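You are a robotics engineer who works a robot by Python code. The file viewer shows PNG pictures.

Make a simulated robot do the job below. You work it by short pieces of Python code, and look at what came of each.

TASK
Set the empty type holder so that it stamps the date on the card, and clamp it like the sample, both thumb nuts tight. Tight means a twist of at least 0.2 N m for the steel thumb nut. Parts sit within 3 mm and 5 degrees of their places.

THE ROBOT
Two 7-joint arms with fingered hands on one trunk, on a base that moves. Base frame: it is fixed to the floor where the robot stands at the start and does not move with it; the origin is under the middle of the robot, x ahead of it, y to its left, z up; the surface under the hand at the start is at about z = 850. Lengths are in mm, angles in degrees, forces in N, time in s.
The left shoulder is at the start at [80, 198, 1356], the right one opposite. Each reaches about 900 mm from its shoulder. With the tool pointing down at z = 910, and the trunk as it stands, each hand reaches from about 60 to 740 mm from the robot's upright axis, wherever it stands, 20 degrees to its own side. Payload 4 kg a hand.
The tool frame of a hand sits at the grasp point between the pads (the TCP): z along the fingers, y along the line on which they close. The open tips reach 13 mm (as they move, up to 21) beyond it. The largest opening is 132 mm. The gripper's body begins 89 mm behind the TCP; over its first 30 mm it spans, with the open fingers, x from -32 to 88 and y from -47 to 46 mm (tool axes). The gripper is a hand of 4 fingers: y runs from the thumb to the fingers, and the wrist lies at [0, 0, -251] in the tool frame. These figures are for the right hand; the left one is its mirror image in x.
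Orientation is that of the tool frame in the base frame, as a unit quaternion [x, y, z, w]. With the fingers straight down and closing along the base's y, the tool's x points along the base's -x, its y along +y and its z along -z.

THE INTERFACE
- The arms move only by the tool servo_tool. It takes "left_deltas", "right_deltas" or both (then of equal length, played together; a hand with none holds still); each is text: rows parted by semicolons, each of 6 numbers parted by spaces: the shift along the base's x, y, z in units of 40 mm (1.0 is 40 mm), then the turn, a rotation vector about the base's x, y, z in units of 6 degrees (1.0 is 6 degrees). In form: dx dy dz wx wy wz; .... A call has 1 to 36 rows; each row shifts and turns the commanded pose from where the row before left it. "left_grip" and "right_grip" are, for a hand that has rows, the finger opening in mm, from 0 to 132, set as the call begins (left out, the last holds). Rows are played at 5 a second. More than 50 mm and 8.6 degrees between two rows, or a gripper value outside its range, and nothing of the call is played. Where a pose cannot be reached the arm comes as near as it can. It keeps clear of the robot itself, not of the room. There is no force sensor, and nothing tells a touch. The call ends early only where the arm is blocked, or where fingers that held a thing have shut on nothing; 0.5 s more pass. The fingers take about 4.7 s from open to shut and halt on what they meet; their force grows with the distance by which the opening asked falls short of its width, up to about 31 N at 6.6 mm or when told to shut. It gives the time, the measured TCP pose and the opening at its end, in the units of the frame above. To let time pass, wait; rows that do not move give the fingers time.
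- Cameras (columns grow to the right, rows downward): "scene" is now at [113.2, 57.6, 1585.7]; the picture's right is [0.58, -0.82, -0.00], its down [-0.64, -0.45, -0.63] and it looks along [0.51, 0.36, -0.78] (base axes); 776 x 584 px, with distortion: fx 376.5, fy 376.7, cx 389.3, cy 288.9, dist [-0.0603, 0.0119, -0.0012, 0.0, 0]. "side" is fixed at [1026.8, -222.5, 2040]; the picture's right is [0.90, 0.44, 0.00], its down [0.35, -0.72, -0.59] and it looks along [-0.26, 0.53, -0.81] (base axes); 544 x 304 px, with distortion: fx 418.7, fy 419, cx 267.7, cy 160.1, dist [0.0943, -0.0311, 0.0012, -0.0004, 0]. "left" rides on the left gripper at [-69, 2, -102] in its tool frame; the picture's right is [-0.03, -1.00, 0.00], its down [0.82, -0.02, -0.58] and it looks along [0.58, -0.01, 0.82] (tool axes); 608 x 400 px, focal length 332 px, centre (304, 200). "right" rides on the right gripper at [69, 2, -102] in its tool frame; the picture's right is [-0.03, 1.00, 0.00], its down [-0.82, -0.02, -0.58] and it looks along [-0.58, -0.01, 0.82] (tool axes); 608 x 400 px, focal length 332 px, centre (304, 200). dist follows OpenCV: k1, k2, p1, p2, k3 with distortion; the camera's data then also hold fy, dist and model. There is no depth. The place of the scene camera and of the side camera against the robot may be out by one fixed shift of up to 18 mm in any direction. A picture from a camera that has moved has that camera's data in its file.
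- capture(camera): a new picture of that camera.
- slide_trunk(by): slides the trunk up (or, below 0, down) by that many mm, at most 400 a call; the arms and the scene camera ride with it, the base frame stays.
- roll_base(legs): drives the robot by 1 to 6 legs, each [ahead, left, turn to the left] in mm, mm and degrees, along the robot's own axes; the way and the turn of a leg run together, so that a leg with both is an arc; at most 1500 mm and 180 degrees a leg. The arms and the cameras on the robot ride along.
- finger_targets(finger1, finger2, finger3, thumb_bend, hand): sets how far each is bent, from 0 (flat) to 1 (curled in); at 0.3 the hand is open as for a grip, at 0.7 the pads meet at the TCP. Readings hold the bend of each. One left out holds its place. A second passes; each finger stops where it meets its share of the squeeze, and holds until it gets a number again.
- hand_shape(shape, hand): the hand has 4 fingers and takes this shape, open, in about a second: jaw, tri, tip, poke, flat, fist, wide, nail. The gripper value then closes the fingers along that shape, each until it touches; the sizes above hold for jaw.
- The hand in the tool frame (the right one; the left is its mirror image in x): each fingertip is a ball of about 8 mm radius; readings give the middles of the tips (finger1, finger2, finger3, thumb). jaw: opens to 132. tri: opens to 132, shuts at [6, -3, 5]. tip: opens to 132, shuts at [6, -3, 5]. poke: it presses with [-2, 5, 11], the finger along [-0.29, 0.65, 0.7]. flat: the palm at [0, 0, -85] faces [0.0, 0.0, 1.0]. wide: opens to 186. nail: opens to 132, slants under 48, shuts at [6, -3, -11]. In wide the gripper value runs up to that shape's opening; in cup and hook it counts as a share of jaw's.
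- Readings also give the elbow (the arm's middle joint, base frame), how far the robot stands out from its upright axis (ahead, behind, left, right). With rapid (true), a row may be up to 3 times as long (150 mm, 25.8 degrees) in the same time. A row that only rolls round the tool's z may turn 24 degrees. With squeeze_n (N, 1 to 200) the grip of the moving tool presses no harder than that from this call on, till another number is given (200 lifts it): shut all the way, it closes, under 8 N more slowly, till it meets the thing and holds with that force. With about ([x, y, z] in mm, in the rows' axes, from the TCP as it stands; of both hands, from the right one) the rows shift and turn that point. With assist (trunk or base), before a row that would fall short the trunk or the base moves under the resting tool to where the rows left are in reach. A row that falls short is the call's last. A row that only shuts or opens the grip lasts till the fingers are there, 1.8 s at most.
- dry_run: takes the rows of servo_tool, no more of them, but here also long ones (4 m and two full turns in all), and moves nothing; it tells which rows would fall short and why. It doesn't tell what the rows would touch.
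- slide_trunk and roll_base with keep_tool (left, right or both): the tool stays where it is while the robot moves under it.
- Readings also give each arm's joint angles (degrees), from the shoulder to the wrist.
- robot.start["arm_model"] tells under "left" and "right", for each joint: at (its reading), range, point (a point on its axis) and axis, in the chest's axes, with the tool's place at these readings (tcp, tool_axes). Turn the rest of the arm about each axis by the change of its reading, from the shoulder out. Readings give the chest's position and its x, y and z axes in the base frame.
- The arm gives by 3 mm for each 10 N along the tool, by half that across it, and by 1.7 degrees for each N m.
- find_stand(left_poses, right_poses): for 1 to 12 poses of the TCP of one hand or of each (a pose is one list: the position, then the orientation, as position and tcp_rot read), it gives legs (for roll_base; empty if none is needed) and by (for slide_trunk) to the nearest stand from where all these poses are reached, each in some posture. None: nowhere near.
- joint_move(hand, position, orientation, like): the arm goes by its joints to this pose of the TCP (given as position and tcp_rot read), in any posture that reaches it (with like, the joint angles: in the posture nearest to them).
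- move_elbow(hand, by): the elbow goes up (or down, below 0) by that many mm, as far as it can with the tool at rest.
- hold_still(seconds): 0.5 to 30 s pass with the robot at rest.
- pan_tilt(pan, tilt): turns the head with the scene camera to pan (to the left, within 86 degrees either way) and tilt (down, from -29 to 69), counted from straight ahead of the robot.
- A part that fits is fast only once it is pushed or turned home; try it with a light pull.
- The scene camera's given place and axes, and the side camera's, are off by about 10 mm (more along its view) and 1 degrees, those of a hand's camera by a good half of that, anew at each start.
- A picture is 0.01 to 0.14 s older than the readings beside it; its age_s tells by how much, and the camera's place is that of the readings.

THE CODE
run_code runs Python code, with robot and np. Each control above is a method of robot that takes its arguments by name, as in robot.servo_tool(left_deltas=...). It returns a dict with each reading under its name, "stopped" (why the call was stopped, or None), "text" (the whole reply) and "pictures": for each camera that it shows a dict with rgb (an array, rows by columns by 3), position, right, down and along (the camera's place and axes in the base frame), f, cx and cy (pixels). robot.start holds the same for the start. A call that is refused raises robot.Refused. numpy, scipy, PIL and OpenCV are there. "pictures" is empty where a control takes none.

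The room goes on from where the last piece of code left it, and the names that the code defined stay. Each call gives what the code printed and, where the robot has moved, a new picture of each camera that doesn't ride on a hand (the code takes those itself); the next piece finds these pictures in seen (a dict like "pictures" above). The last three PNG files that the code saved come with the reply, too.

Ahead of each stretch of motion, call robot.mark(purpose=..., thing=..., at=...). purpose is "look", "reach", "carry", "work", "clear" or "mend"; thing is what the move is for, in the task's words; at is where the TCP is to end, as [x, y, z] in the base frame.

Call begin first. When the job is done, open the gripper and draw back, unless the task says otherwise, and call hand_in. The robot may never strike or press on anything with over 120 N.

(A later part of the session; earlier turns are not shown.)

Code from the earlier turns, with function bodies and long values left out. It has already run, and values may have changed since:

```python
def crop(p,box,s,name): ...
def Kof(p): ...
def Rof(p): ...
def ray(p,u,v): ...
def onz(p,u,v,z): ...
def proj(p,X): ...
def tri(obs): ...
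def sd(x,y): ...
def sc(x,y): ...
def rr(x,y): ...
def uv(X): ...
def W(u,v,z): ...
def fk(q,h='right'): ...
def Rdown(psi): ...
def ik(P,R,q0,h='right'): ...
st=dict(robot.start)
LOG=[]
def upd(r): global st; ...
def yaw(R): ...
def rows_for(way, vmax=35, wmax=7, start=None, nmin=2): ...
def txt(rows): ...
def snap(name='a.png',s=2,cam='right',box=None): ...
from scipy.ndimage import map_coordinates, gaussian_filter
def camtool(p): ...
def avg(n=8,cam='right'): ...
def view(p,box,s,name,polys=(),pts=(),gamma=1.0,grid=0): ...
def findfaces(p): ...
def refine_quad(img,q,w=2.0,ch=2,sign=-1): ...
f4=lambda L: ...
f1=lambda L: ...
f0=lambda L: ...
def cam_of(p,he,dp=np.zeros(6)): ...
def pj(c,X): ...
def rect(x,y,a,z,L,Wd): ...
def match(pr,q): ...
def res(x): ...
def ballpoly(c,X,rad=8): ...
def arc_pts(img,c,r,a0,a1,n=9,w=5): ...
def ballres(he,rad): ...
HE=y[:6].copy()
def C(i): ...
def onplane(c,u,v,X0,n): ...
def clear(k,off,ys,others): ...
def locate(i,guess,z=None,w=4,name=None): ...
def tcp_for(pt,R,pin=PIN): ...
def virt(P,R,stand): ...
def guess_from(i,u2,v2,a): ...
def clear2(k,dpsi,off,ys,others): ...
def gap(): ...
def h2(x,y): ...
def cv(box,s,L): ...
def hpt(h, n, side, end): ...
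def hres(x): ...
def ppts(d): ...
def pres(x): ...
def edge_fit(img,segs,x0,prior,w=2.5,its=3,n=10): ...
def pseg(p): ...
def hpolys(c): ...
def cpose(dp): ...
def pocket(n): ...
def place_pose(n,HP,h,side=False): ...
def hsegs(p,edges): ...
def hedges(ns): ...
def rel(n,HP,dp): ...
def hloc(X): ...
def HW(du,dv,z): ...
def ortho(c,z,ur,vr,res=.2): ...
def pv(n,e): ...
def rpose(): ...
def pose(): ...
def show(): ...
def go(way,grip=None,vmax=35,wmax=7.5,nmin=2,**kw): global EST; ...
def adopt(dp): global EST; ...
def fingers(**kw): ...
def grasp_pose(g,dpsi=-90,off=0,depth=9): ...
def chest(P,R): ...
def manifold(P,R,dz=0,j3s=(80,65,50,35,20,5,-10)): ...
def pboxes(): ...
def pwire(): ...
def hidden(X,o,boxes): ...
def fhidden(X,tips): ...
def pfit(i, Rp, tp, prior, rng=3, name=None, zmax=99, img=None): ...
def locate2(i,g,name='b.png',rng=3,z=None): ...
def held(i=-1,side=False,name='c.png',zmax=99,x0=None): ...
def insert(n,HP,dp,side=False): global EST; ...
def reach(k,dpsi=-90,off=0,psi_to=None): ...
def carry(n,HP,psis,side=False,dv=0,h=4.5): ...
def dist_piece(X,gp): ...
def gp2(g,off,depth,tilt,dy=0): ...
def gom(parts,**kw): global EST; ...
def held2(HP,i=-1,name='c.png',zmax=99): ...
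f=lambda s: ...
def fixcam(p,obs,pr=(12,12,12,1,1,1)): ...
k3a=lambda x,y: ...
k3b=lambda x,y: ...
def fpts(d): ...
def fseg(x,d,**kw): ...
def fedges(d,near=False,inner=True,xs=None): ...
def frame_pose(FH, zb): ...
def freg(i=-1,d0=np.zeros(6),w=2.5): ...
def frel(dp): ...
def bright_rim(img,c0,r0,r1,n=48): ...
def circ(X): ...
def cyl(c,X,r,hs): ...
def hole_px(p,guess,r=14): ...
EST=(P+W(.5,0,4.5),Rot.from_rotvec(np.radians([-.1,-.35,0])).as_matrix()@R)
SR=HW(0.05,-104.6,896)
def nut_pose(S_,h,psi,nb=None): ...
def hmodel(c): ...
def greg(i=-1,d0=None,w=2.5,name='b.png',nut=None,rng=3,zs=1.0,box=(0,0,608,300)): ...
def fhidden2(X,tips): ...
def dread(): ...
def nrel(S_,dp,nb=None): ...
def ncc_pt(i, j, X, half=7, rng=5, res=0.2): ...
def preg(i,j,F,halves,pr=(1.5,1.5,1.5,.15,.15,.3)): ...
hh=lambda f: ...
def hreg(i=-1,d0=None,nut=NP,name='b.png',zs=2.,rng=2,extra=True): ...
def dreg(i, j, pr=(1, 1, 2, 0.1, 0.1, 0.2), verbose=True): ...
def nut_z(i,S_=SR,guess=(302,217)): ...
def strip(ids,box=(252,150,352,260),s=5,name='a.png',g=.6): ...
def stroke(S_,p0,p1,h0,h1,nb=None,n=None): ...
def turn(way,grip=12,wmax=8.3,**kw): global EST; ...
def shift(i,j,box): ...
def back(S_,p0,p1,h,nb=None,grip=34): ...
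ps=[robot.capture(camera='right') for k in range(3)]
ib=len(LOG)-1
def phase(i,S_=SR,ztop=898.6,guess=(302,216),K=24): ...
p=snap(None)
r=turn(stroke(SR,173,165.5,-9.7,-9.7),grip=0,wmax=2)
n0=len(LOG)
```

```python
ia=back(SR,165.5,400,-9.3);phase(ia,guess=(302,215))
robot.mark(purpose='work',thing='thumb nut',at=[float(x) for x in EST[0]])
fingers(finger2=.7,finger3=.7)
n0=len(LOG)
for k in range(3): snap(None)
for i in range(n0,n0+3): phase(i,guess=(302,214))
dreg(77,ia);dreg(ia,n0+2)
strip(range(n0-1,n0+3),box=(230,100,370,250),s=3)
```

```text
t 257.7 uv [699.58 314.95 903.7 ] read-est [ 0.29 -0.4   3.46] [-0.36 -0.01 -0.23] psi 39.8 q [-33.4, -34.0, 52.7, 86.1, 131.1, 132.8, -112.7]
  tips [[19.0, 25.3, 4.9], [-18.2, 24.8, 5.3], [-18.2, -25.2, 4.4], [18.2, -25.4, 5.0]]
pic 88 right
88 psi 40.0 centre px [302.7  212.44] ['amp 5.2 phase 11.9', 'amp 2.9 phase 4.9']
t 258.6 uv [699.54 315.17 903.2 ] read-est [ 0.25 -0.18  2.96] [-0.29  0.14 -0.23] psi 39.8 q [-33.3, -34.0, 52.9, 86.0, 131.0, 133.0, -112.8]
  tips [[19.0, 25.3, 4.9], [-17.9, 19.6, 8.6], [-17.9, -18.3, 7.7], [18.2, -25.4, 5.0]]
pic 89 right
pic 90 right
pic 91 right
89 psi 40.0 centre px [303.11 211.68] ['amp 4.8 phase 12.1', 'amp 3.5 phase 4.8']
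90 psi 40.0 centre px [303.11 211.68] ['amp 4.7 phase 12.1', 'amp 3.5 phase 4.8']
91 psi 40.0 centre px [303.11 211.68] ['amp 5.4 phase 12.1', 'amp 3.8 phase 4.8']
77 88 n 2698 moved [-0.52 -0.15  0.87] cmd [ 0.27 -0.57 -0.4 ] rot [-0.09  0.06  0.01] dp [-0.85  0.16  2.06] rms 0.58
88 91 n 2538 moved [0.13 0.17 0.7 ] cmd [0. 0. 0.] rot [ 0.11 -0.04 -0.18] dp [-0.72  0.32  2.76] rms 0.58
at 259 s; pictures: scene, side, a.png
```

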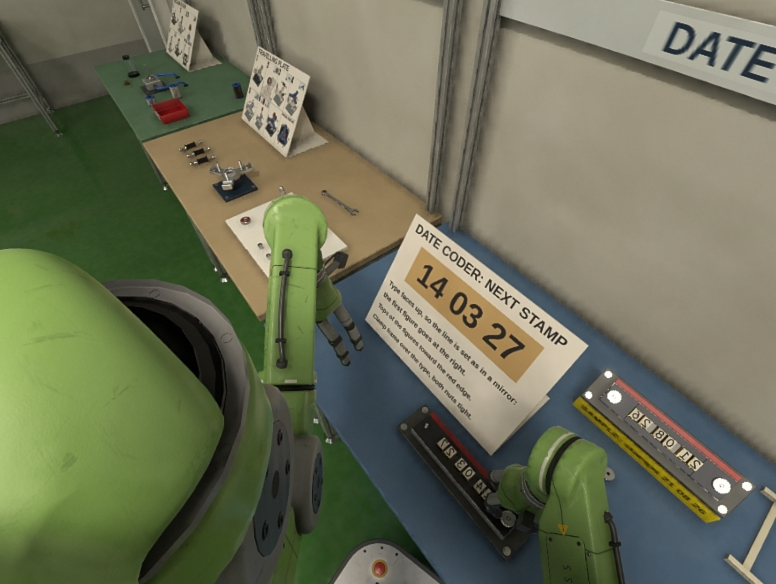

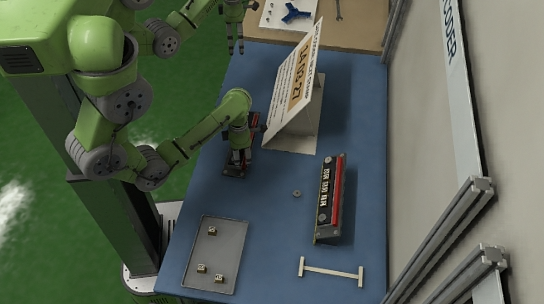

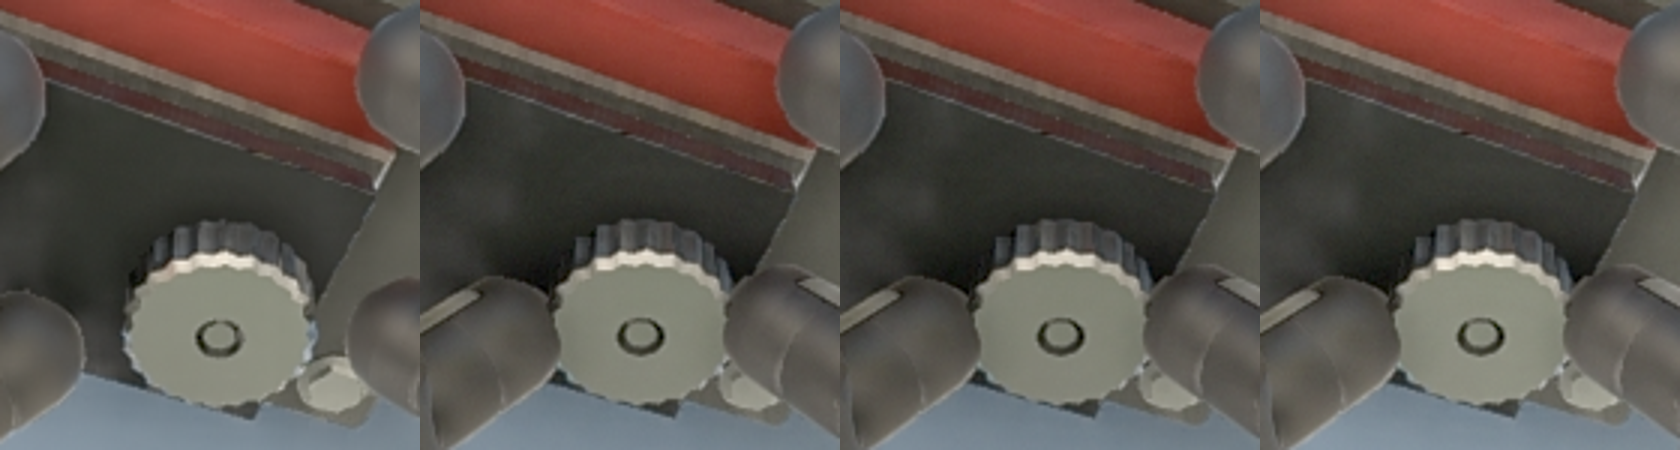

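```python
way=stroke(SR,400,215,-9.0,-9.2)
robot.mark(purpose='work',thing='thumb nut',at=[float(x) for x in way[-1][0]])
go(way,wmax=8.0)
n0=len(LOG)
snap(None);p=snap('b.png');p['rgb']=avg(4)
for i in (n0,n0+1): phase(i,guess=(302,213))
strip((91,n0,n0+1),box=(242,160,362,250),s=5)
```

```text
t 263.9 uv [665.96 301.96 903.5 ] read-est [ 0.33 -0.17  3.16] [ 0.14 -0.44 -0.31] psi 214.7 q [-37.3, -23.5, 23.3, 111.8, 121.9, 144.9, 67.3]
  tips [[19.0, 25.3, 4.9], [-17.6, 18.4, 8.9], [-17.9, -18.3, 7.7], [18.2, -25.4, 5.0]]
pic 92 right
pic 93 right
92 psi 215.0 centre px [301.06 211.66] ['amp 3.6 phase 14.7', 'amp 7.0 phase 13.8']
93 psi 215.0 centre px [301.06 211.66] ['amp 3.8 phase 14.8', 'amp 7.4 phase 13.8']
at 264 s; pictures: scene, side, b.png, a.png
```

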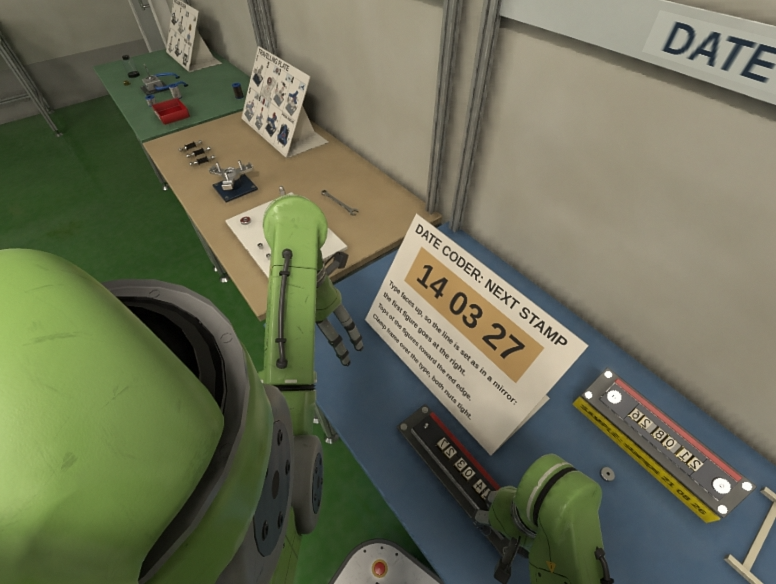

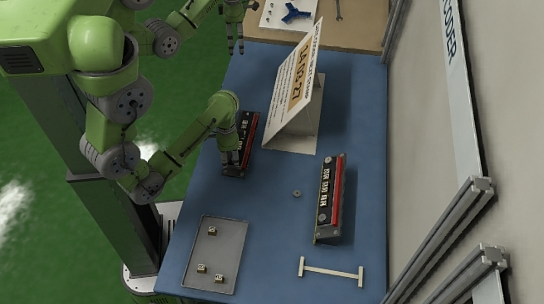

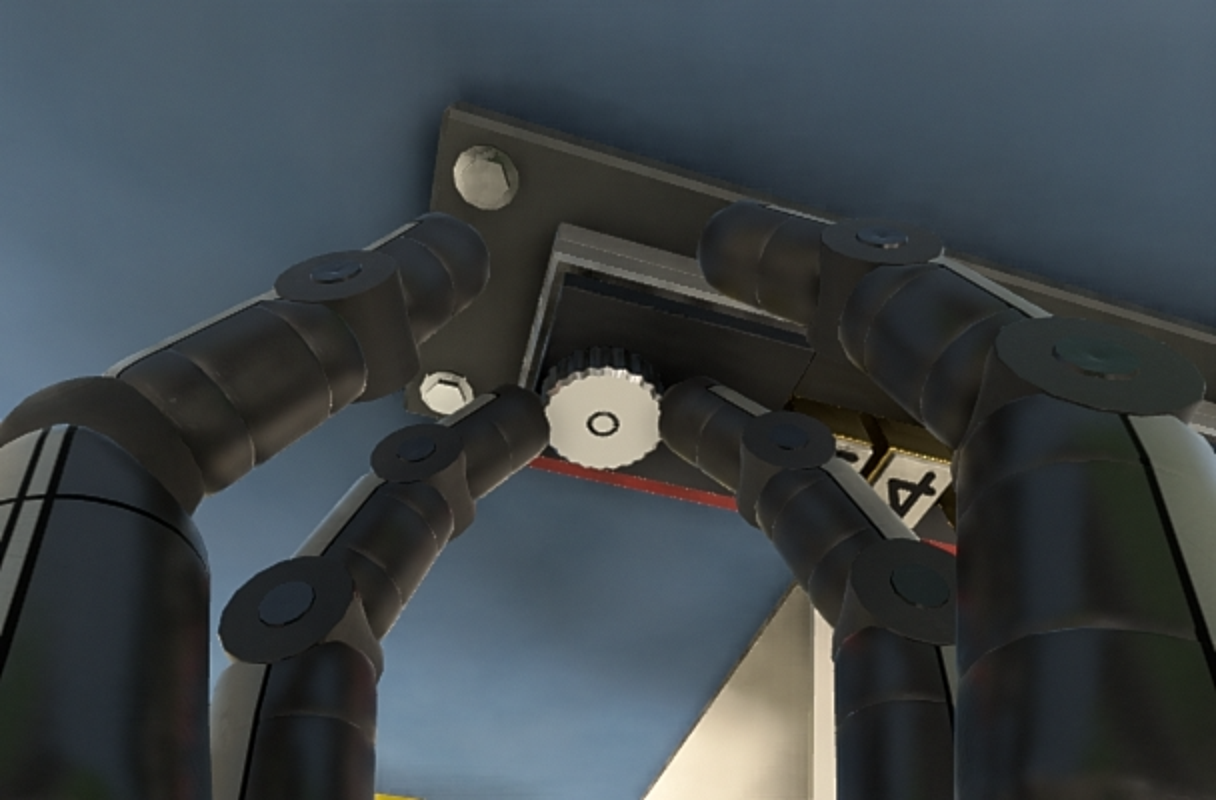

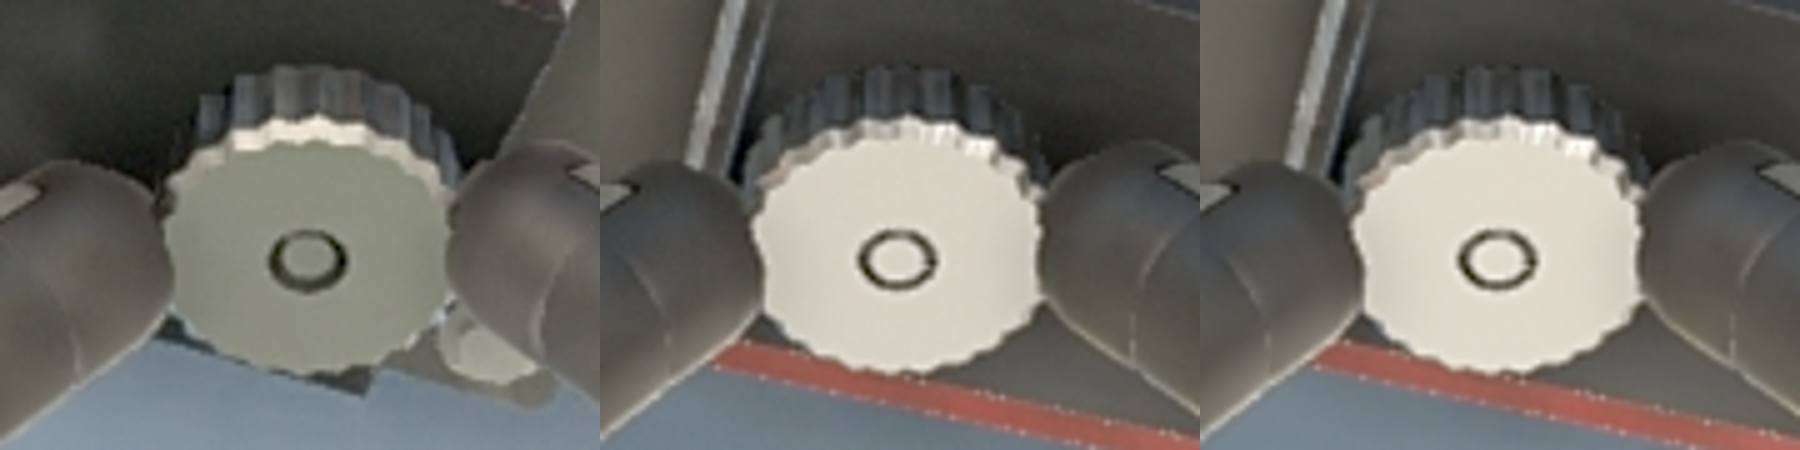

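```python
way=stroke(SR,215,193,-9.2,-9.2)
robot.mark(purpose='work',thing='thumb nut',at=[float(x) for x in way[-1][0]])
fingers(finger2=.8,finger3=.8);p=snap(None);ia=len(LOG)-1
go(way,wmax=4.0)
p=snap('b.png');p['rgb']=avg(4);ib=len(LOG)-1
for i in (ia,ib): phase(i,guess=(302,212))
strip((93,ia,ib),box=(242,160,362,250),s=5)
```

```text
t 264.8 uv [665.99 302.06 903.2 ] read-est [ 0.36 -0.07  2.86] [ 0.14 -0.44 -0.09] psi 214.9 q [-37.3, -23.5, 23.3, 111.8, 122.0, 144.9, 67.2]
  tips [[19.0, 25.3, 4.9], [-18.0, 17.7, 7.8], [-17.9, -18.3, 7.7], [18.2, -25.4, 5.0]]
pic 94 right
t 266.7 uv [666.76 307.98 903.1 ] read-est [ 2.08 -0.99  2.76] [-0.21 -0.14 -0.26] psi 192.7 q [-38.1, -20.7, 20.2, 112.7, 120.4, 147.1, 88.4]
  tips [[19.0, 25.3, 4.9], [-18.0, 17.7, 7.8], [-17.9, -18.3, 7.7], [18.2, -25.4, 5.0]]
pic 95 right
94 psi 215.0 centre px [300.94 211.96] ['amp 3.8 phase 14.3', 'amp 7.6 phase 13.9']
95 psi 193.0 centre px [301.9  212.41] ['amp 2.7 phase 7.6', 'amp 7.9 phase 6.3']
at 267 s; pictures: scene, side, b.png, a.png
```

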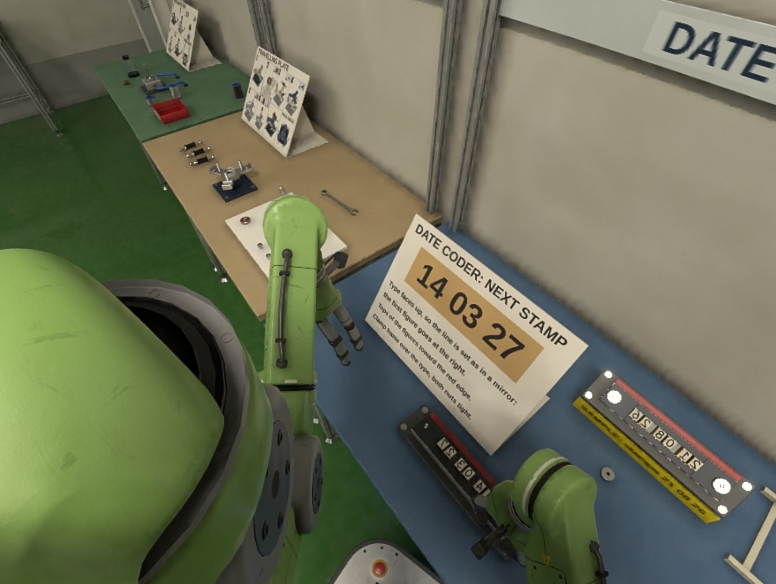

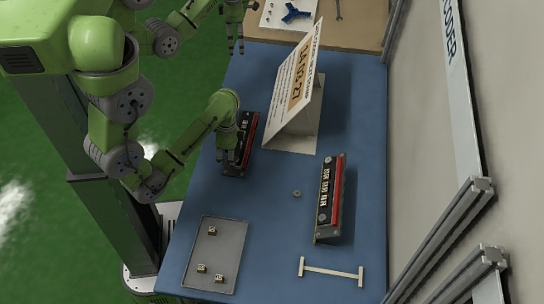

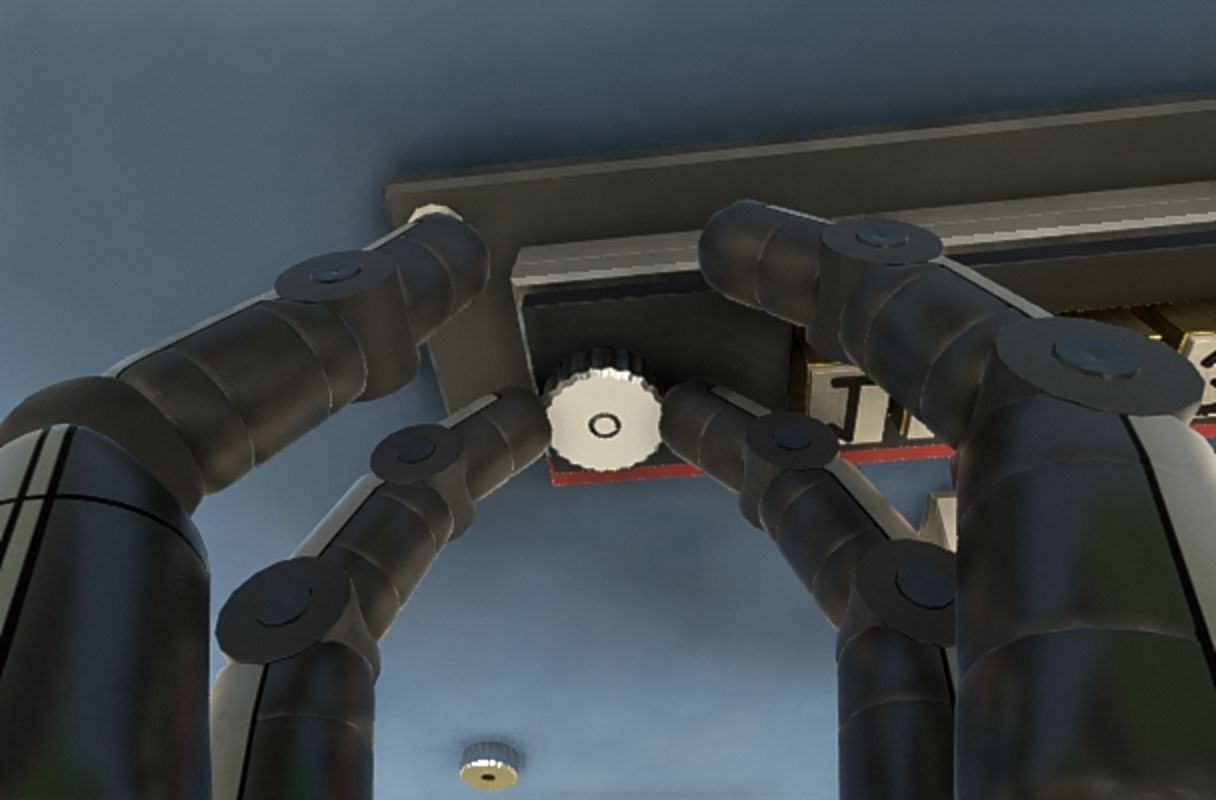

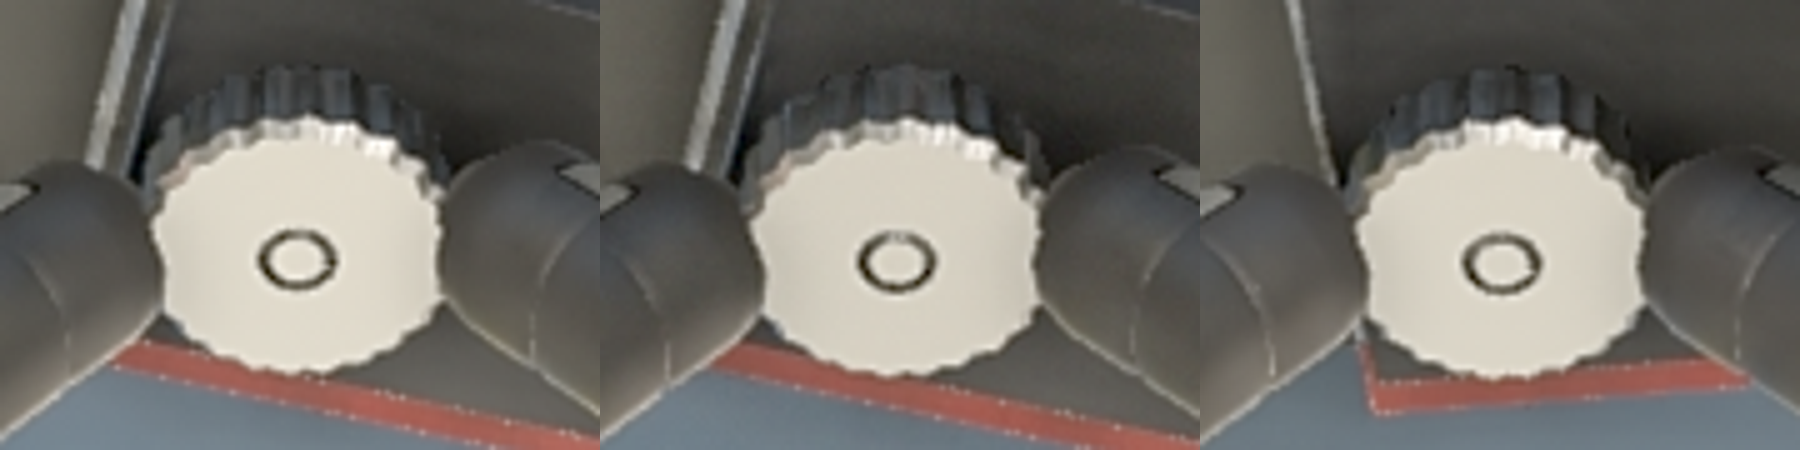

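```python
way=stroke(SR,193,171,-9.2,-9.3)
robot.mark(purpose='work',thing='thumb nut',at=[float(x) for x in way[-1][0]])
go(way,wmax=7.0)
p=snap('b.png');p['rgb']=avg(4);ib=len(LOG)-1
phase(ib,guess=(302,212));dreg(74,ib)
strip((95,ib),box=(252,160,352,250),s=8,g=.45)
```

```text
t 268.1 uv [667.07 315.17 902.8 ] read-est [ 0.71 -0.5   2.56] [ 0.09 -0.35 -0.4 ] psi 170.6 q [-38.7, -17.7, 16.4, 114.1, 119.9, 147.6, 110.8]
  tips [[19.0, 25.3, 4.9], [-18.0, 17.7, 7.8], [-17.9, -18.3, 7.7], [18.2, -25.4, 5.0]]
pic 96 right
96 psi 171.0 centre px [301.74 212.57] ['amp 2.6 phase 2.4', 'amp 8.4 phase 13.9']
74 96 n 2565 moved [ 0.63 -0.41  1.37] cmd [-0.14 -0.28  0.3 ] rot [ 0.25 -0.02 -0.36] dp [ 0.93 -0.82  1.68] rms 0.55
at 268 s; pictures: scene, side, b.png, a.png
```

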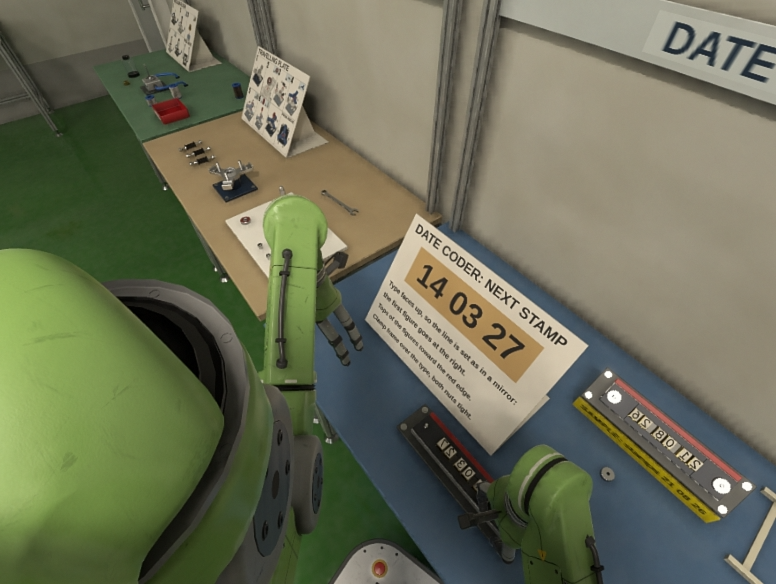

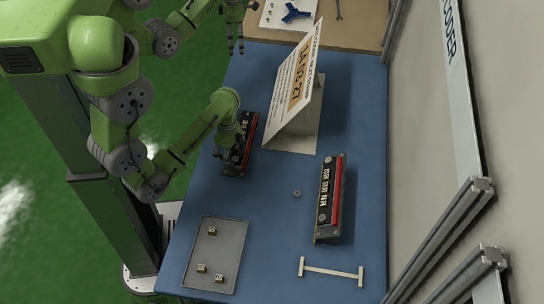

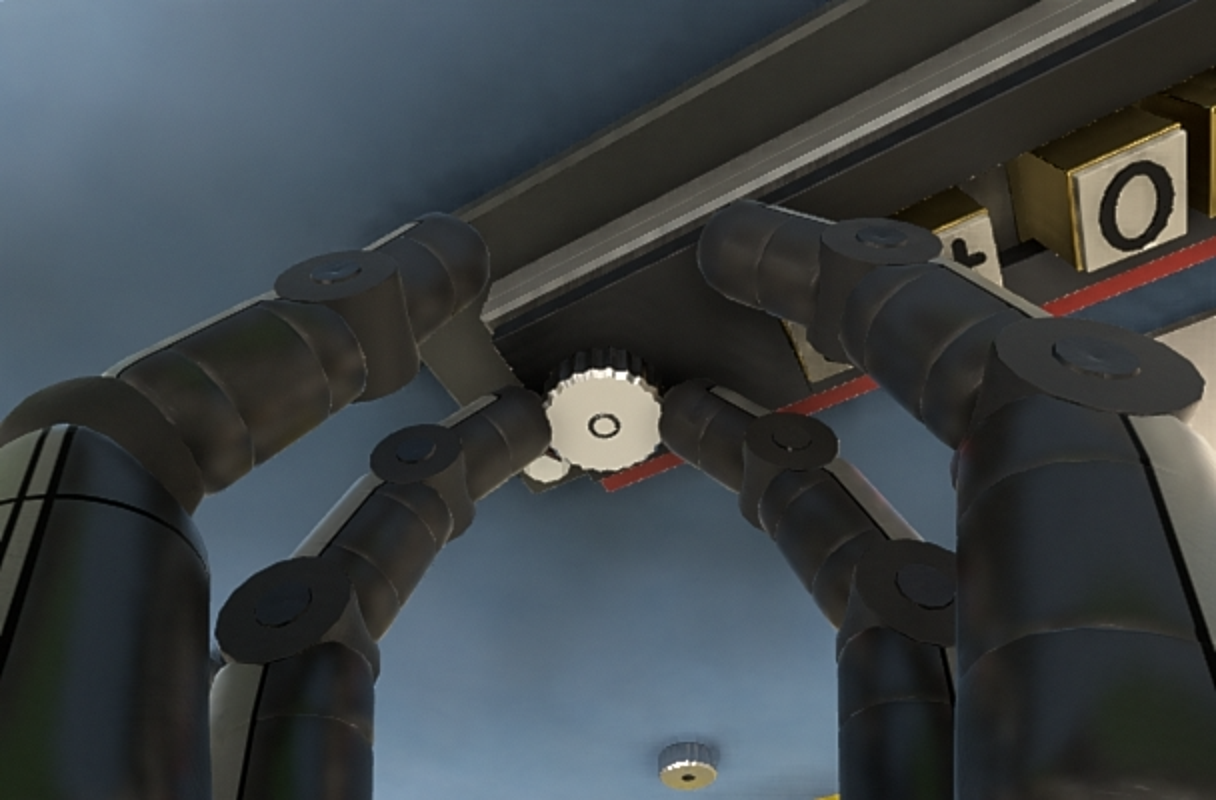

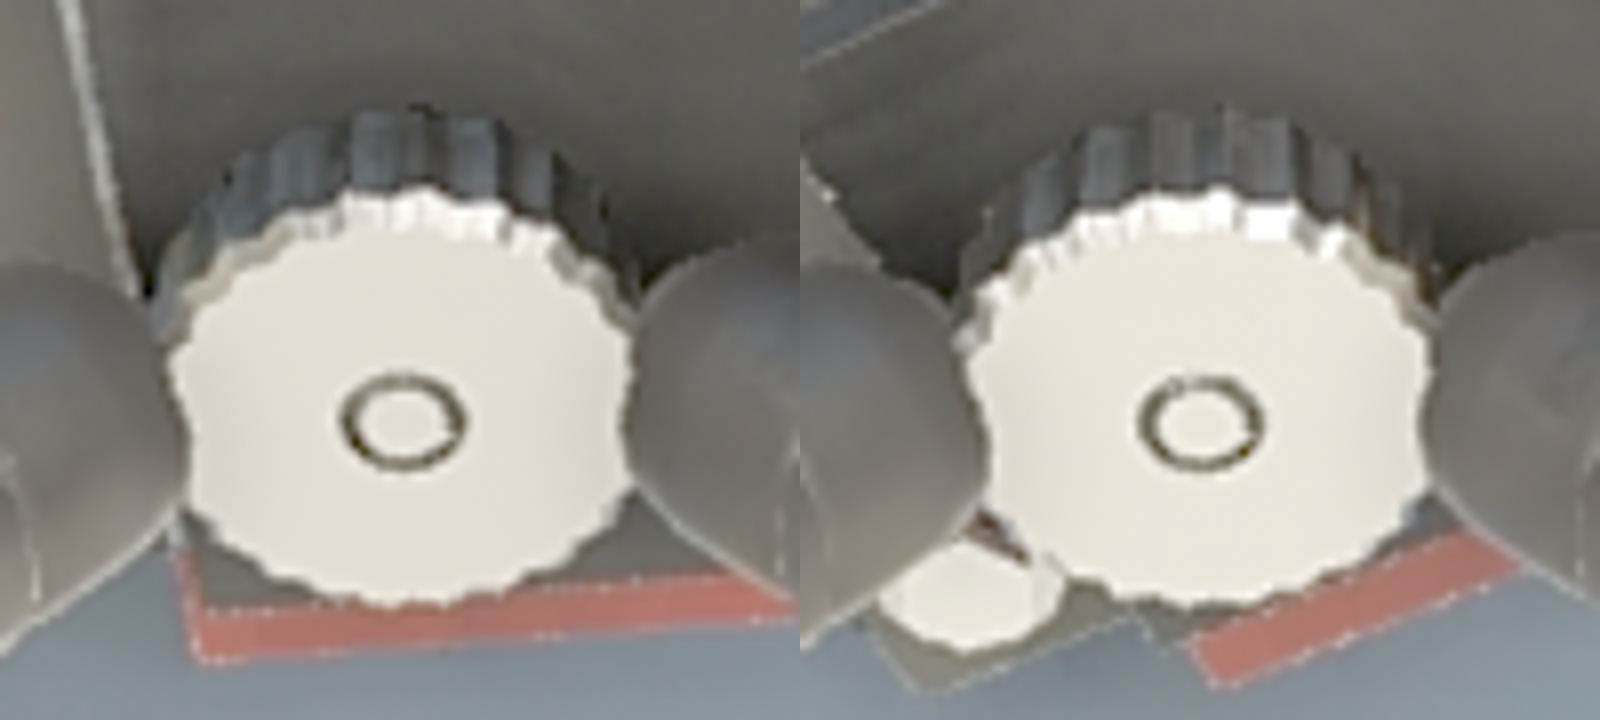

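```python
def regrip(S_,p0,p1,h,b=.8,nb=None):
    way=stroke(S_,p0,p1,h,h,nb)
    robot.mark(purpose='reach',thing='thumb nut',at=[float(x) for x in way[-1][0]])
    fingers(finger2=.6,finger3=.6)
    go(way,wmax=8.4);p=snap(None)
    fingers(finger2=b,finger3=b);p=snap(None);return len(LOG)-1
def twist(S_,p0,p1,h0,h1,wmax=8.2,nb=None):
    way=stroke(S_,p0,p1,h0,h1,nb)
    robot.mark(purpose='work',thing='thumb nut',at=[float(x) for x in way[-1][0]])
    go(way,wmax=wmax);p=snap('b.png');p['rgb']=avg(4);return len(LOG)-1
ia=regrip(SR,171,400,-9.3)
ib=twist(SR,400,210,-9.3,-9.7)
for i in (ia-1,ia,ib): phase(i,guess=(302,212))
strip((ia-1,ia,ib),box=(242,160,362,250),s=5)
```

```text
t 269.3 uv [667.02 317.17 903.3 ] read-est [0.66 1.5  3.06] [ 0.32 -0.37 -0.4 ] psi 170.6 q [-38.7, -17.7, 16.5, 114.2, 120.0, 147.5, 110.8]
  tips [[19.0, 25.3, 4.9], [-18.1, 19.3, 8.9], [-18.1, -21.1, 8.4], [18.2, -25.4, 5.0]]
t 275.5 uv [700.05 315.85 903.5 ] read-est [0.76 0.5  3.26] [-0.47 -0.05 -0.23] psi 39.8 q [-33.5, -33.7, 52.3, 86.4, 130.7, 133.2, -112.8]
  tips [[19.0, 25.3, 4.9], [-19.0, 25.0, 5.3], [-17.9, -24.2, 4.5], [18.2, -25.4, 5.0]]
pic 97 right
t 276.6 uv [699.55 316.31 906.5 ] read-est [0.26 0.96 6.26] [-0.29  0.14 -0.48] psi 39.5 q [-33.4, -33.7, 52.6, 86.4, 130.4, 133.8, -113.1]
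  tips [[19.0, 25.3, 4.9], [-17.1, 16.0, 3.4], [-17.7, -14.6, 3.3], [18.2, -25.4, 5.0]]
pic 98 right
t 282.3 uv [665.87 304.18 905.6 ] read-est [0.69 0.53 5.76] [ 0.01 -0.47 -0.45] psi 209.5 q [-37.5, -22.6, 22.4, 112.4, 120.8, 146.3, 71.6]
  tips [[19.0, 25.3, 4.9], [-17.8, 14.6, 3.0], [-18.1, -14.8, 3.5], [18.2, -25.4, 5.0]]
pic 99 right
97 psi 40.0 centre px [303.03 211.45] ['amp 5.3 phase 7.5', 'amp 2.5 phase 14.5']
98 psi 40.0 centre px [303.68 207.88] ['amp 3.8 phase 7.2', 'amp 3.4 phase 14.9']
99 psi 210.0 centre px [302.21 208.06] ['amp 3.8 phase 7.4', 'amp 4.3 phase 5.0']
at 282 s; pictures: scene, side, b.png, a.png
```

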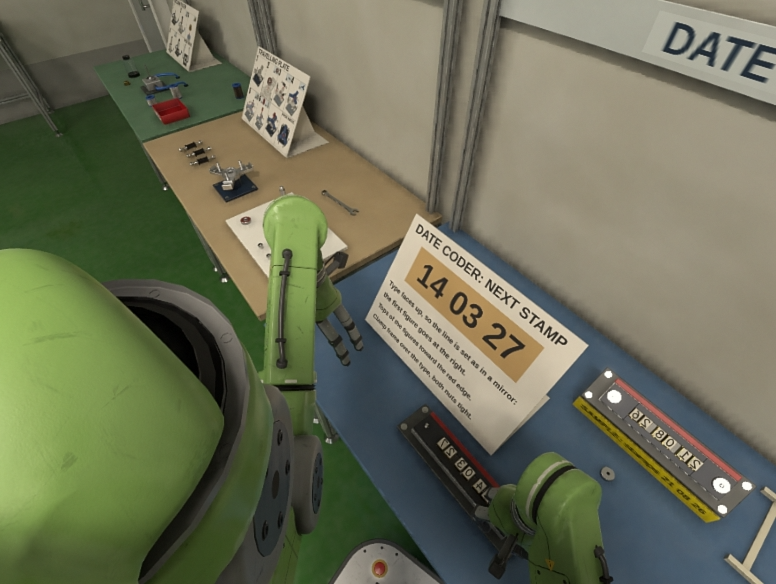

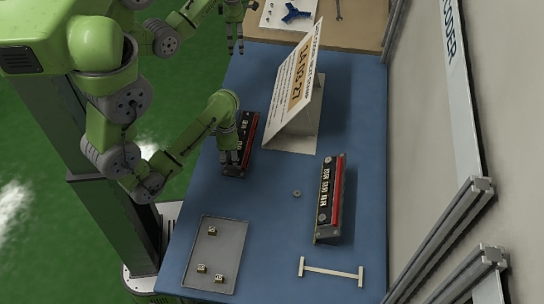

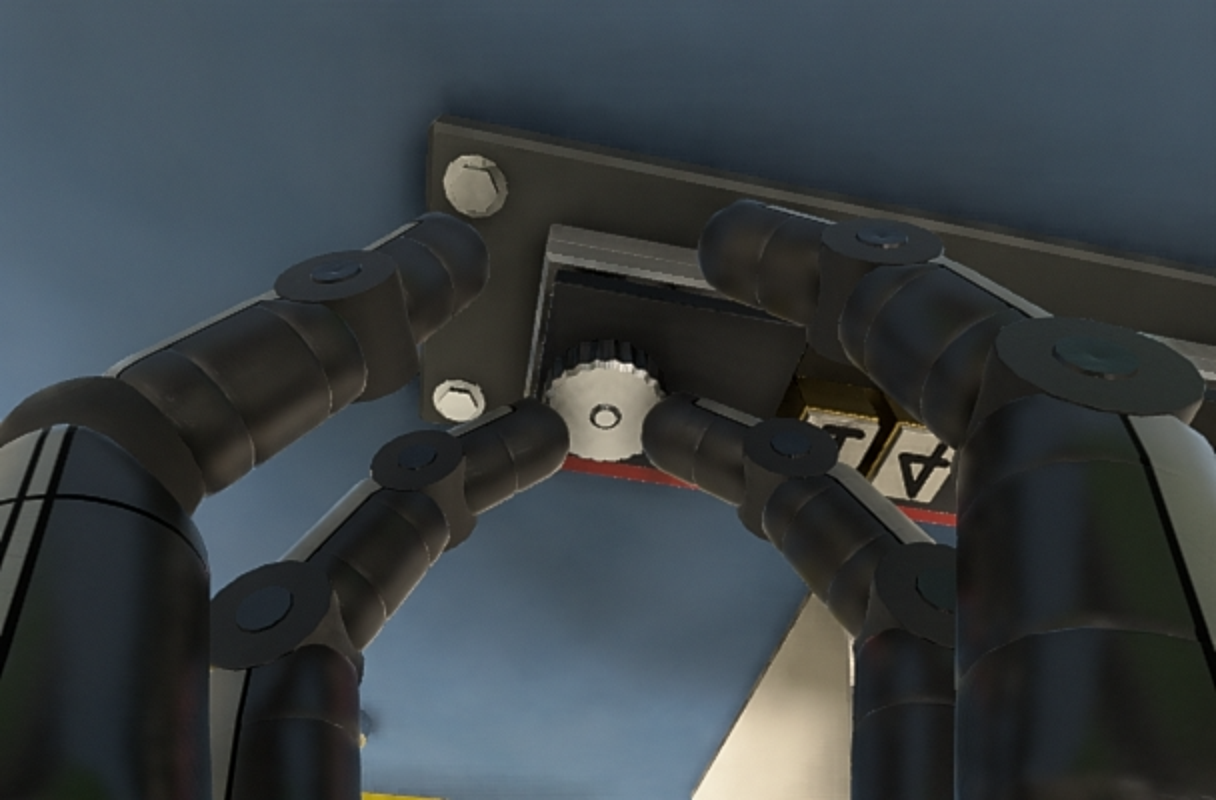

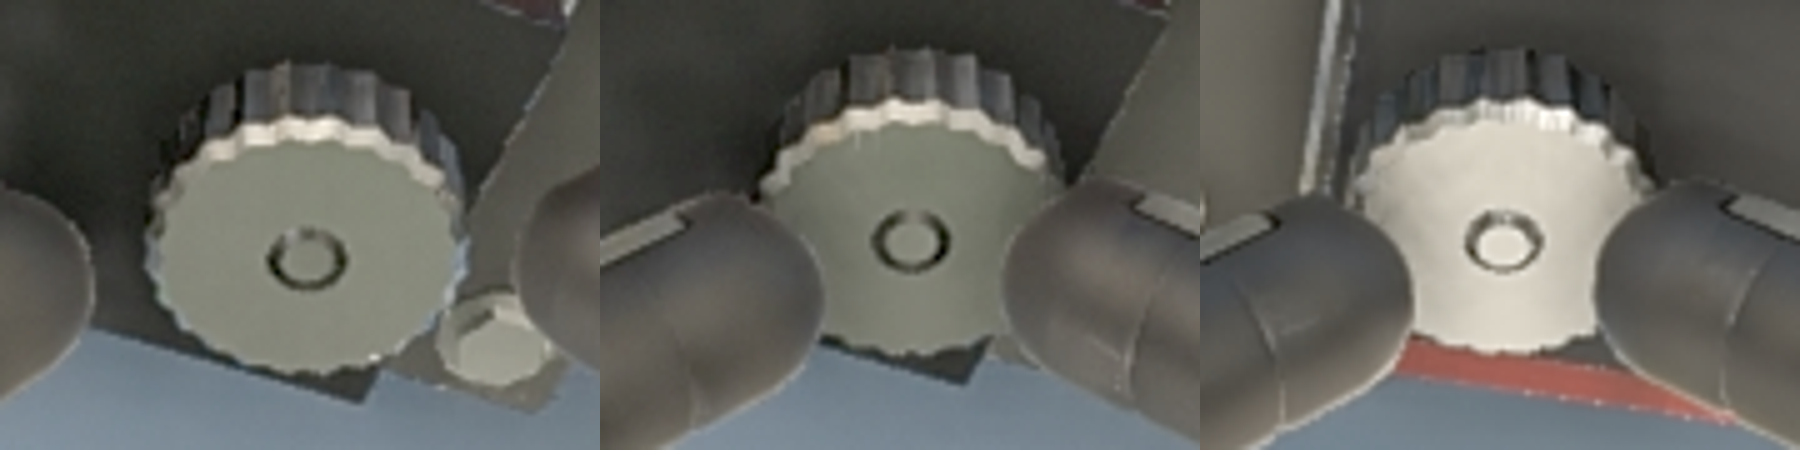

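```python
ia=twist(SR,210,172,-9.7,-9.8);phase(ia,guess=(302,208))
way=stroke(SR,172,400,-9.8,-12.2)
robot.mark(purpose='reach',thing='thumb nut',at=[float(x) for x in way[-1][0]])
fingers(finger2=.6,finger3=.6)
go(way,wmax=8.4);p=snap('b.png');p['rgb']=avg(4);ib=len(LOG)-1
phase(ib,guess=(302,215));dreg(88,ib)
strip((ia,ib),box=(242,160,362,250),s=7,g=.45)
```

```text
t 283.9 uv [667.26 315.85 905.5 ] read-est [1.04 0.46 5.76] [-0.05 -0.69 -0.38] psi 171.6 q [-38.9, -17.6, 16.8, 114.0, 118.5, 148.9, 108.7]
  tips [[19.0, 25.3, 4.9], [-17.8, 14.6, 3.0], [-18.1, -14.8, 3.5], [18.2, -25.4, 5.0]]
pic 100 right
100 psi 172.0 centre px [301.63 208.16] ['amp 6.2 phase 2.0', 'amp 6.2 phase 12.3']
t 285.0 uv [665.97 314.97 902.6 ] read-est [-0.26 -0.41  2.86] [-0.02 -0.34 -0.49] psi 171.5 q [-38.7, -17.5, 16.3, 114.0, 119.3, 148.2, 109.2]
  tips [[19.0, 25.3, 4.9], [-18.2, 24.1, 5.6], [-18.2, -24.8, 4.3], [18.2, -25.4, 5.0]]
t 291.2 uv [700.73 316.07 899.5 ] read-est [1.44 0.72 2.16] [-0.37  0.35 -0.23] psi 39.8 q [-33.1, -32.8, 50.8, 86.7, 131.2, 133.0, -113.1]
  tips [[19.0, 25.3, 4.9], [-17.5, 24.1, 4.9], [-17.5, -24.1, 4.8], [18.2, -25.4, 5.0]]
pic 101 right
101 psi 40.0 centre px [302.28 217.29] ['amp 6.2 phase 4.3', 'amp 3.3 phase 11.9']
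88 101 n 2467 moved [ 0.94  0.29 -3.55] cmd [ 0.   0.  -2.9] rot [0.09 0.12 0.05] dp [0.09 0.45 1.41] rms 0.84
at 291 s; pictures: scene, side, b.png, a.png
```

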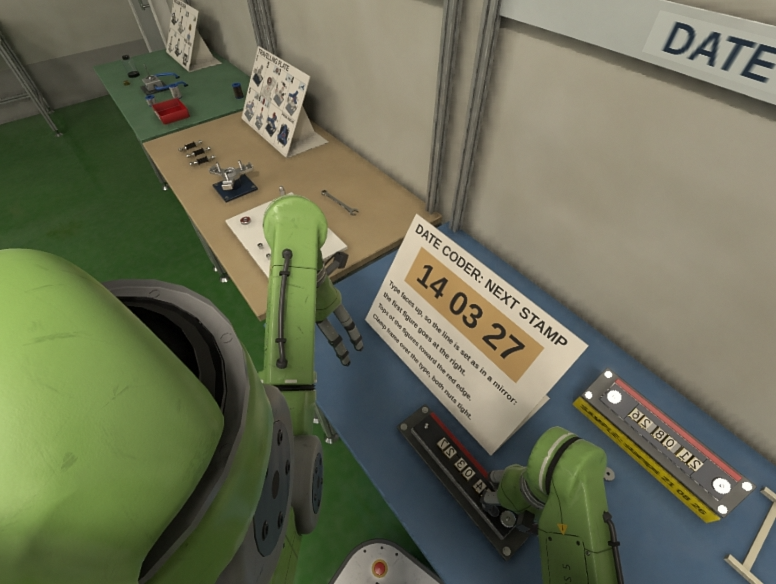

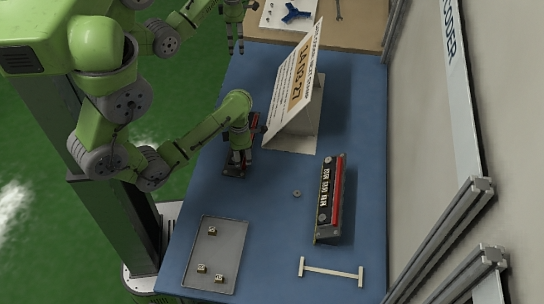

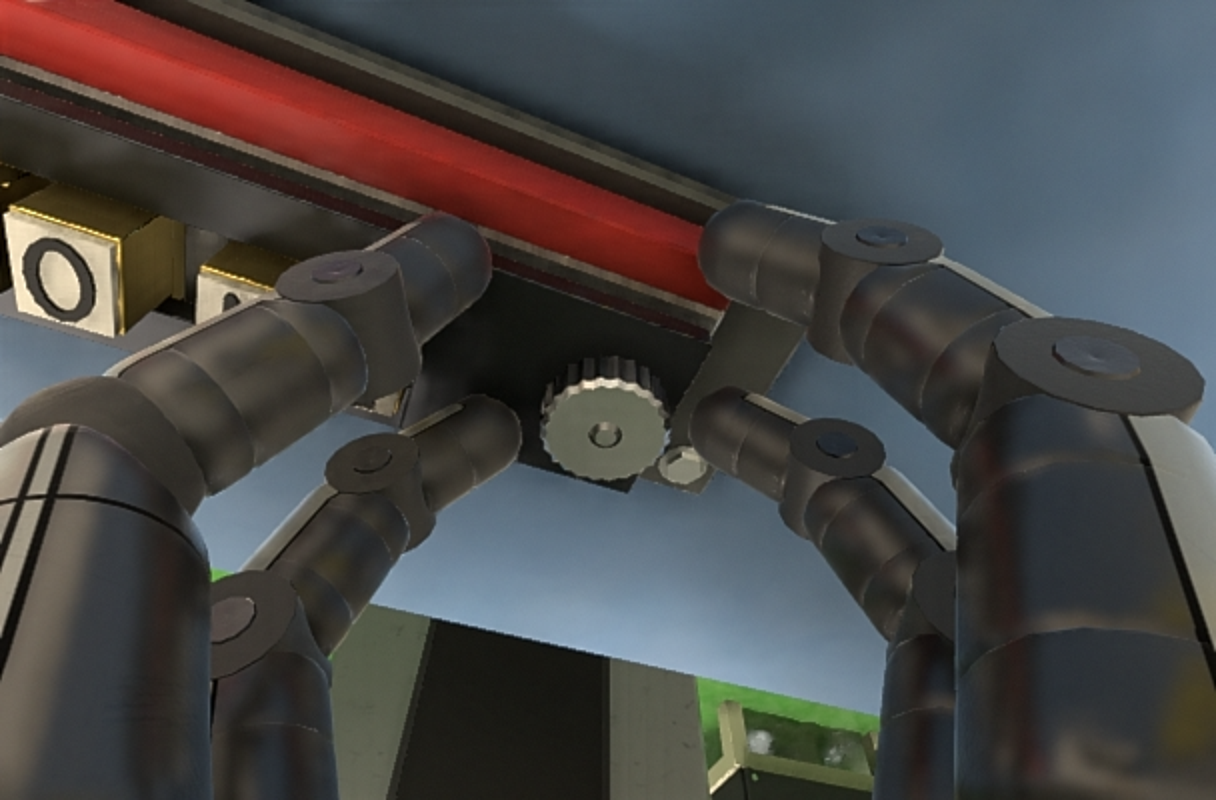

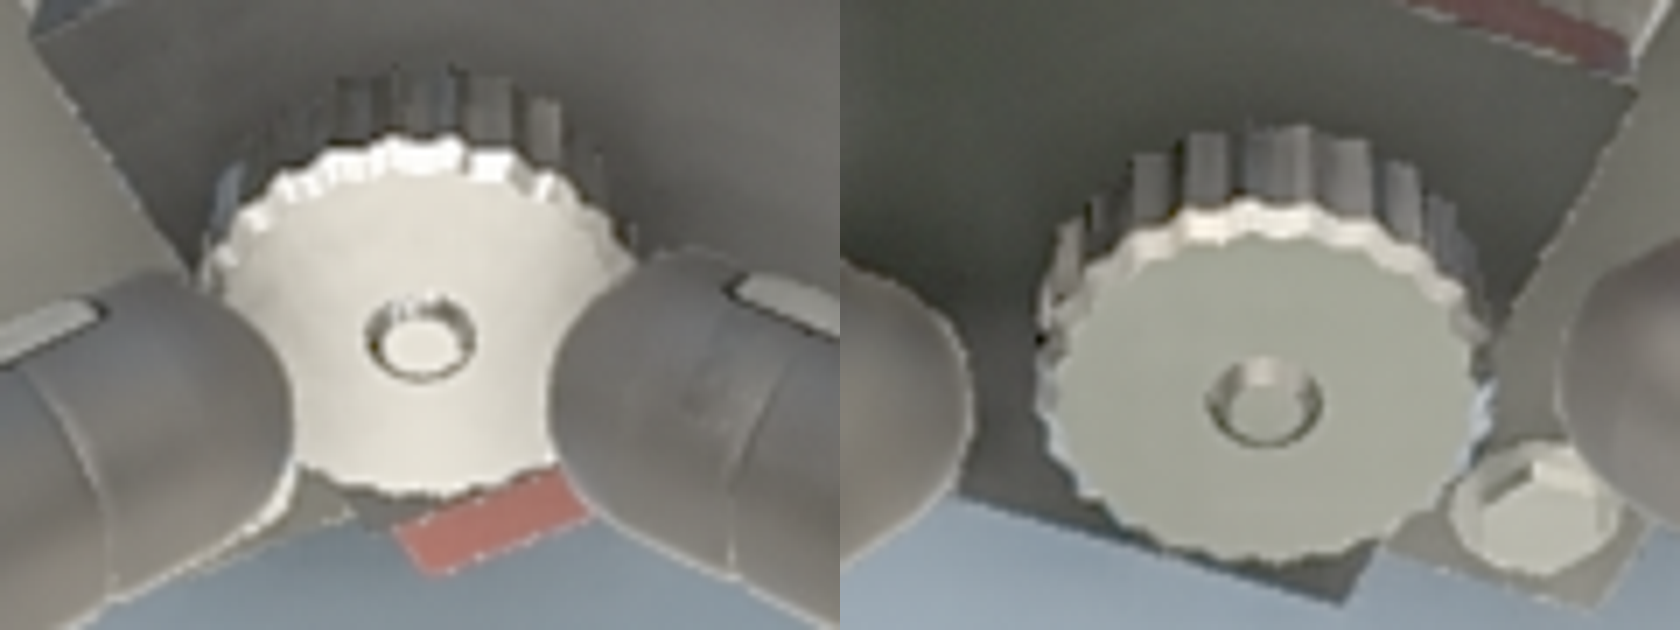

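```python
robot.mark(purpose='work',thing='thumb nut',at=[float(x) for x in EST[0]])
fingers(finger2=.72,finger3=.72);snap(None);ia=len(LOG)-1
ib=twist(SR,400,212,-11.8,-11.6)
for i in (ia,ib): phase(i,guess=(302,214))
strip((ia,ib),box=(242,160,362,250),s=7,g=.45)
```

```text
t 292.2 uv [699.97 316.29 902.  ] read-est [0.68 0.94 4.66] [-0.16  0.43 -0.38] psi 39.6 q [-33.0, -34.6, 54.3, 84.4, 132.3, 131.7, -112.2]
  tips [[19.0, 25.3, 4.9], [-17.9, 18.5, 7.1], [-17.8, -16.8, 7.3], [18.2, -25.4, 5.0]]
pic 102 right
t 297.3 uv [664.79 302.61 902.  ] read-est [-0.55 -0.42  4.06] [ 0.35 -0.38 -0.31] psi 211.7 q [-37.5, -24.4, 24.6, 110.8, 123.1, 143.4, 71.7]
  tips [[19.0, 25.3, 4.9], [-18.1, 18.4, 6.9], [-18.7, -17.7, 8.1], [18.2, -25.4, 5.0]]
pic 103 right
102 psi 40.0 centre px [303.93 214.11] ['amp 5.7 phase 5.0', 'amp 3.6 phase 11.9']
103 psi 212.0 centre px [300.92 214.  ] ['amp 1.9 phase 6.9', 'amp 5.3 phase 5.2']
at 297 s; pictures: scene, side, b.png, a.png
```

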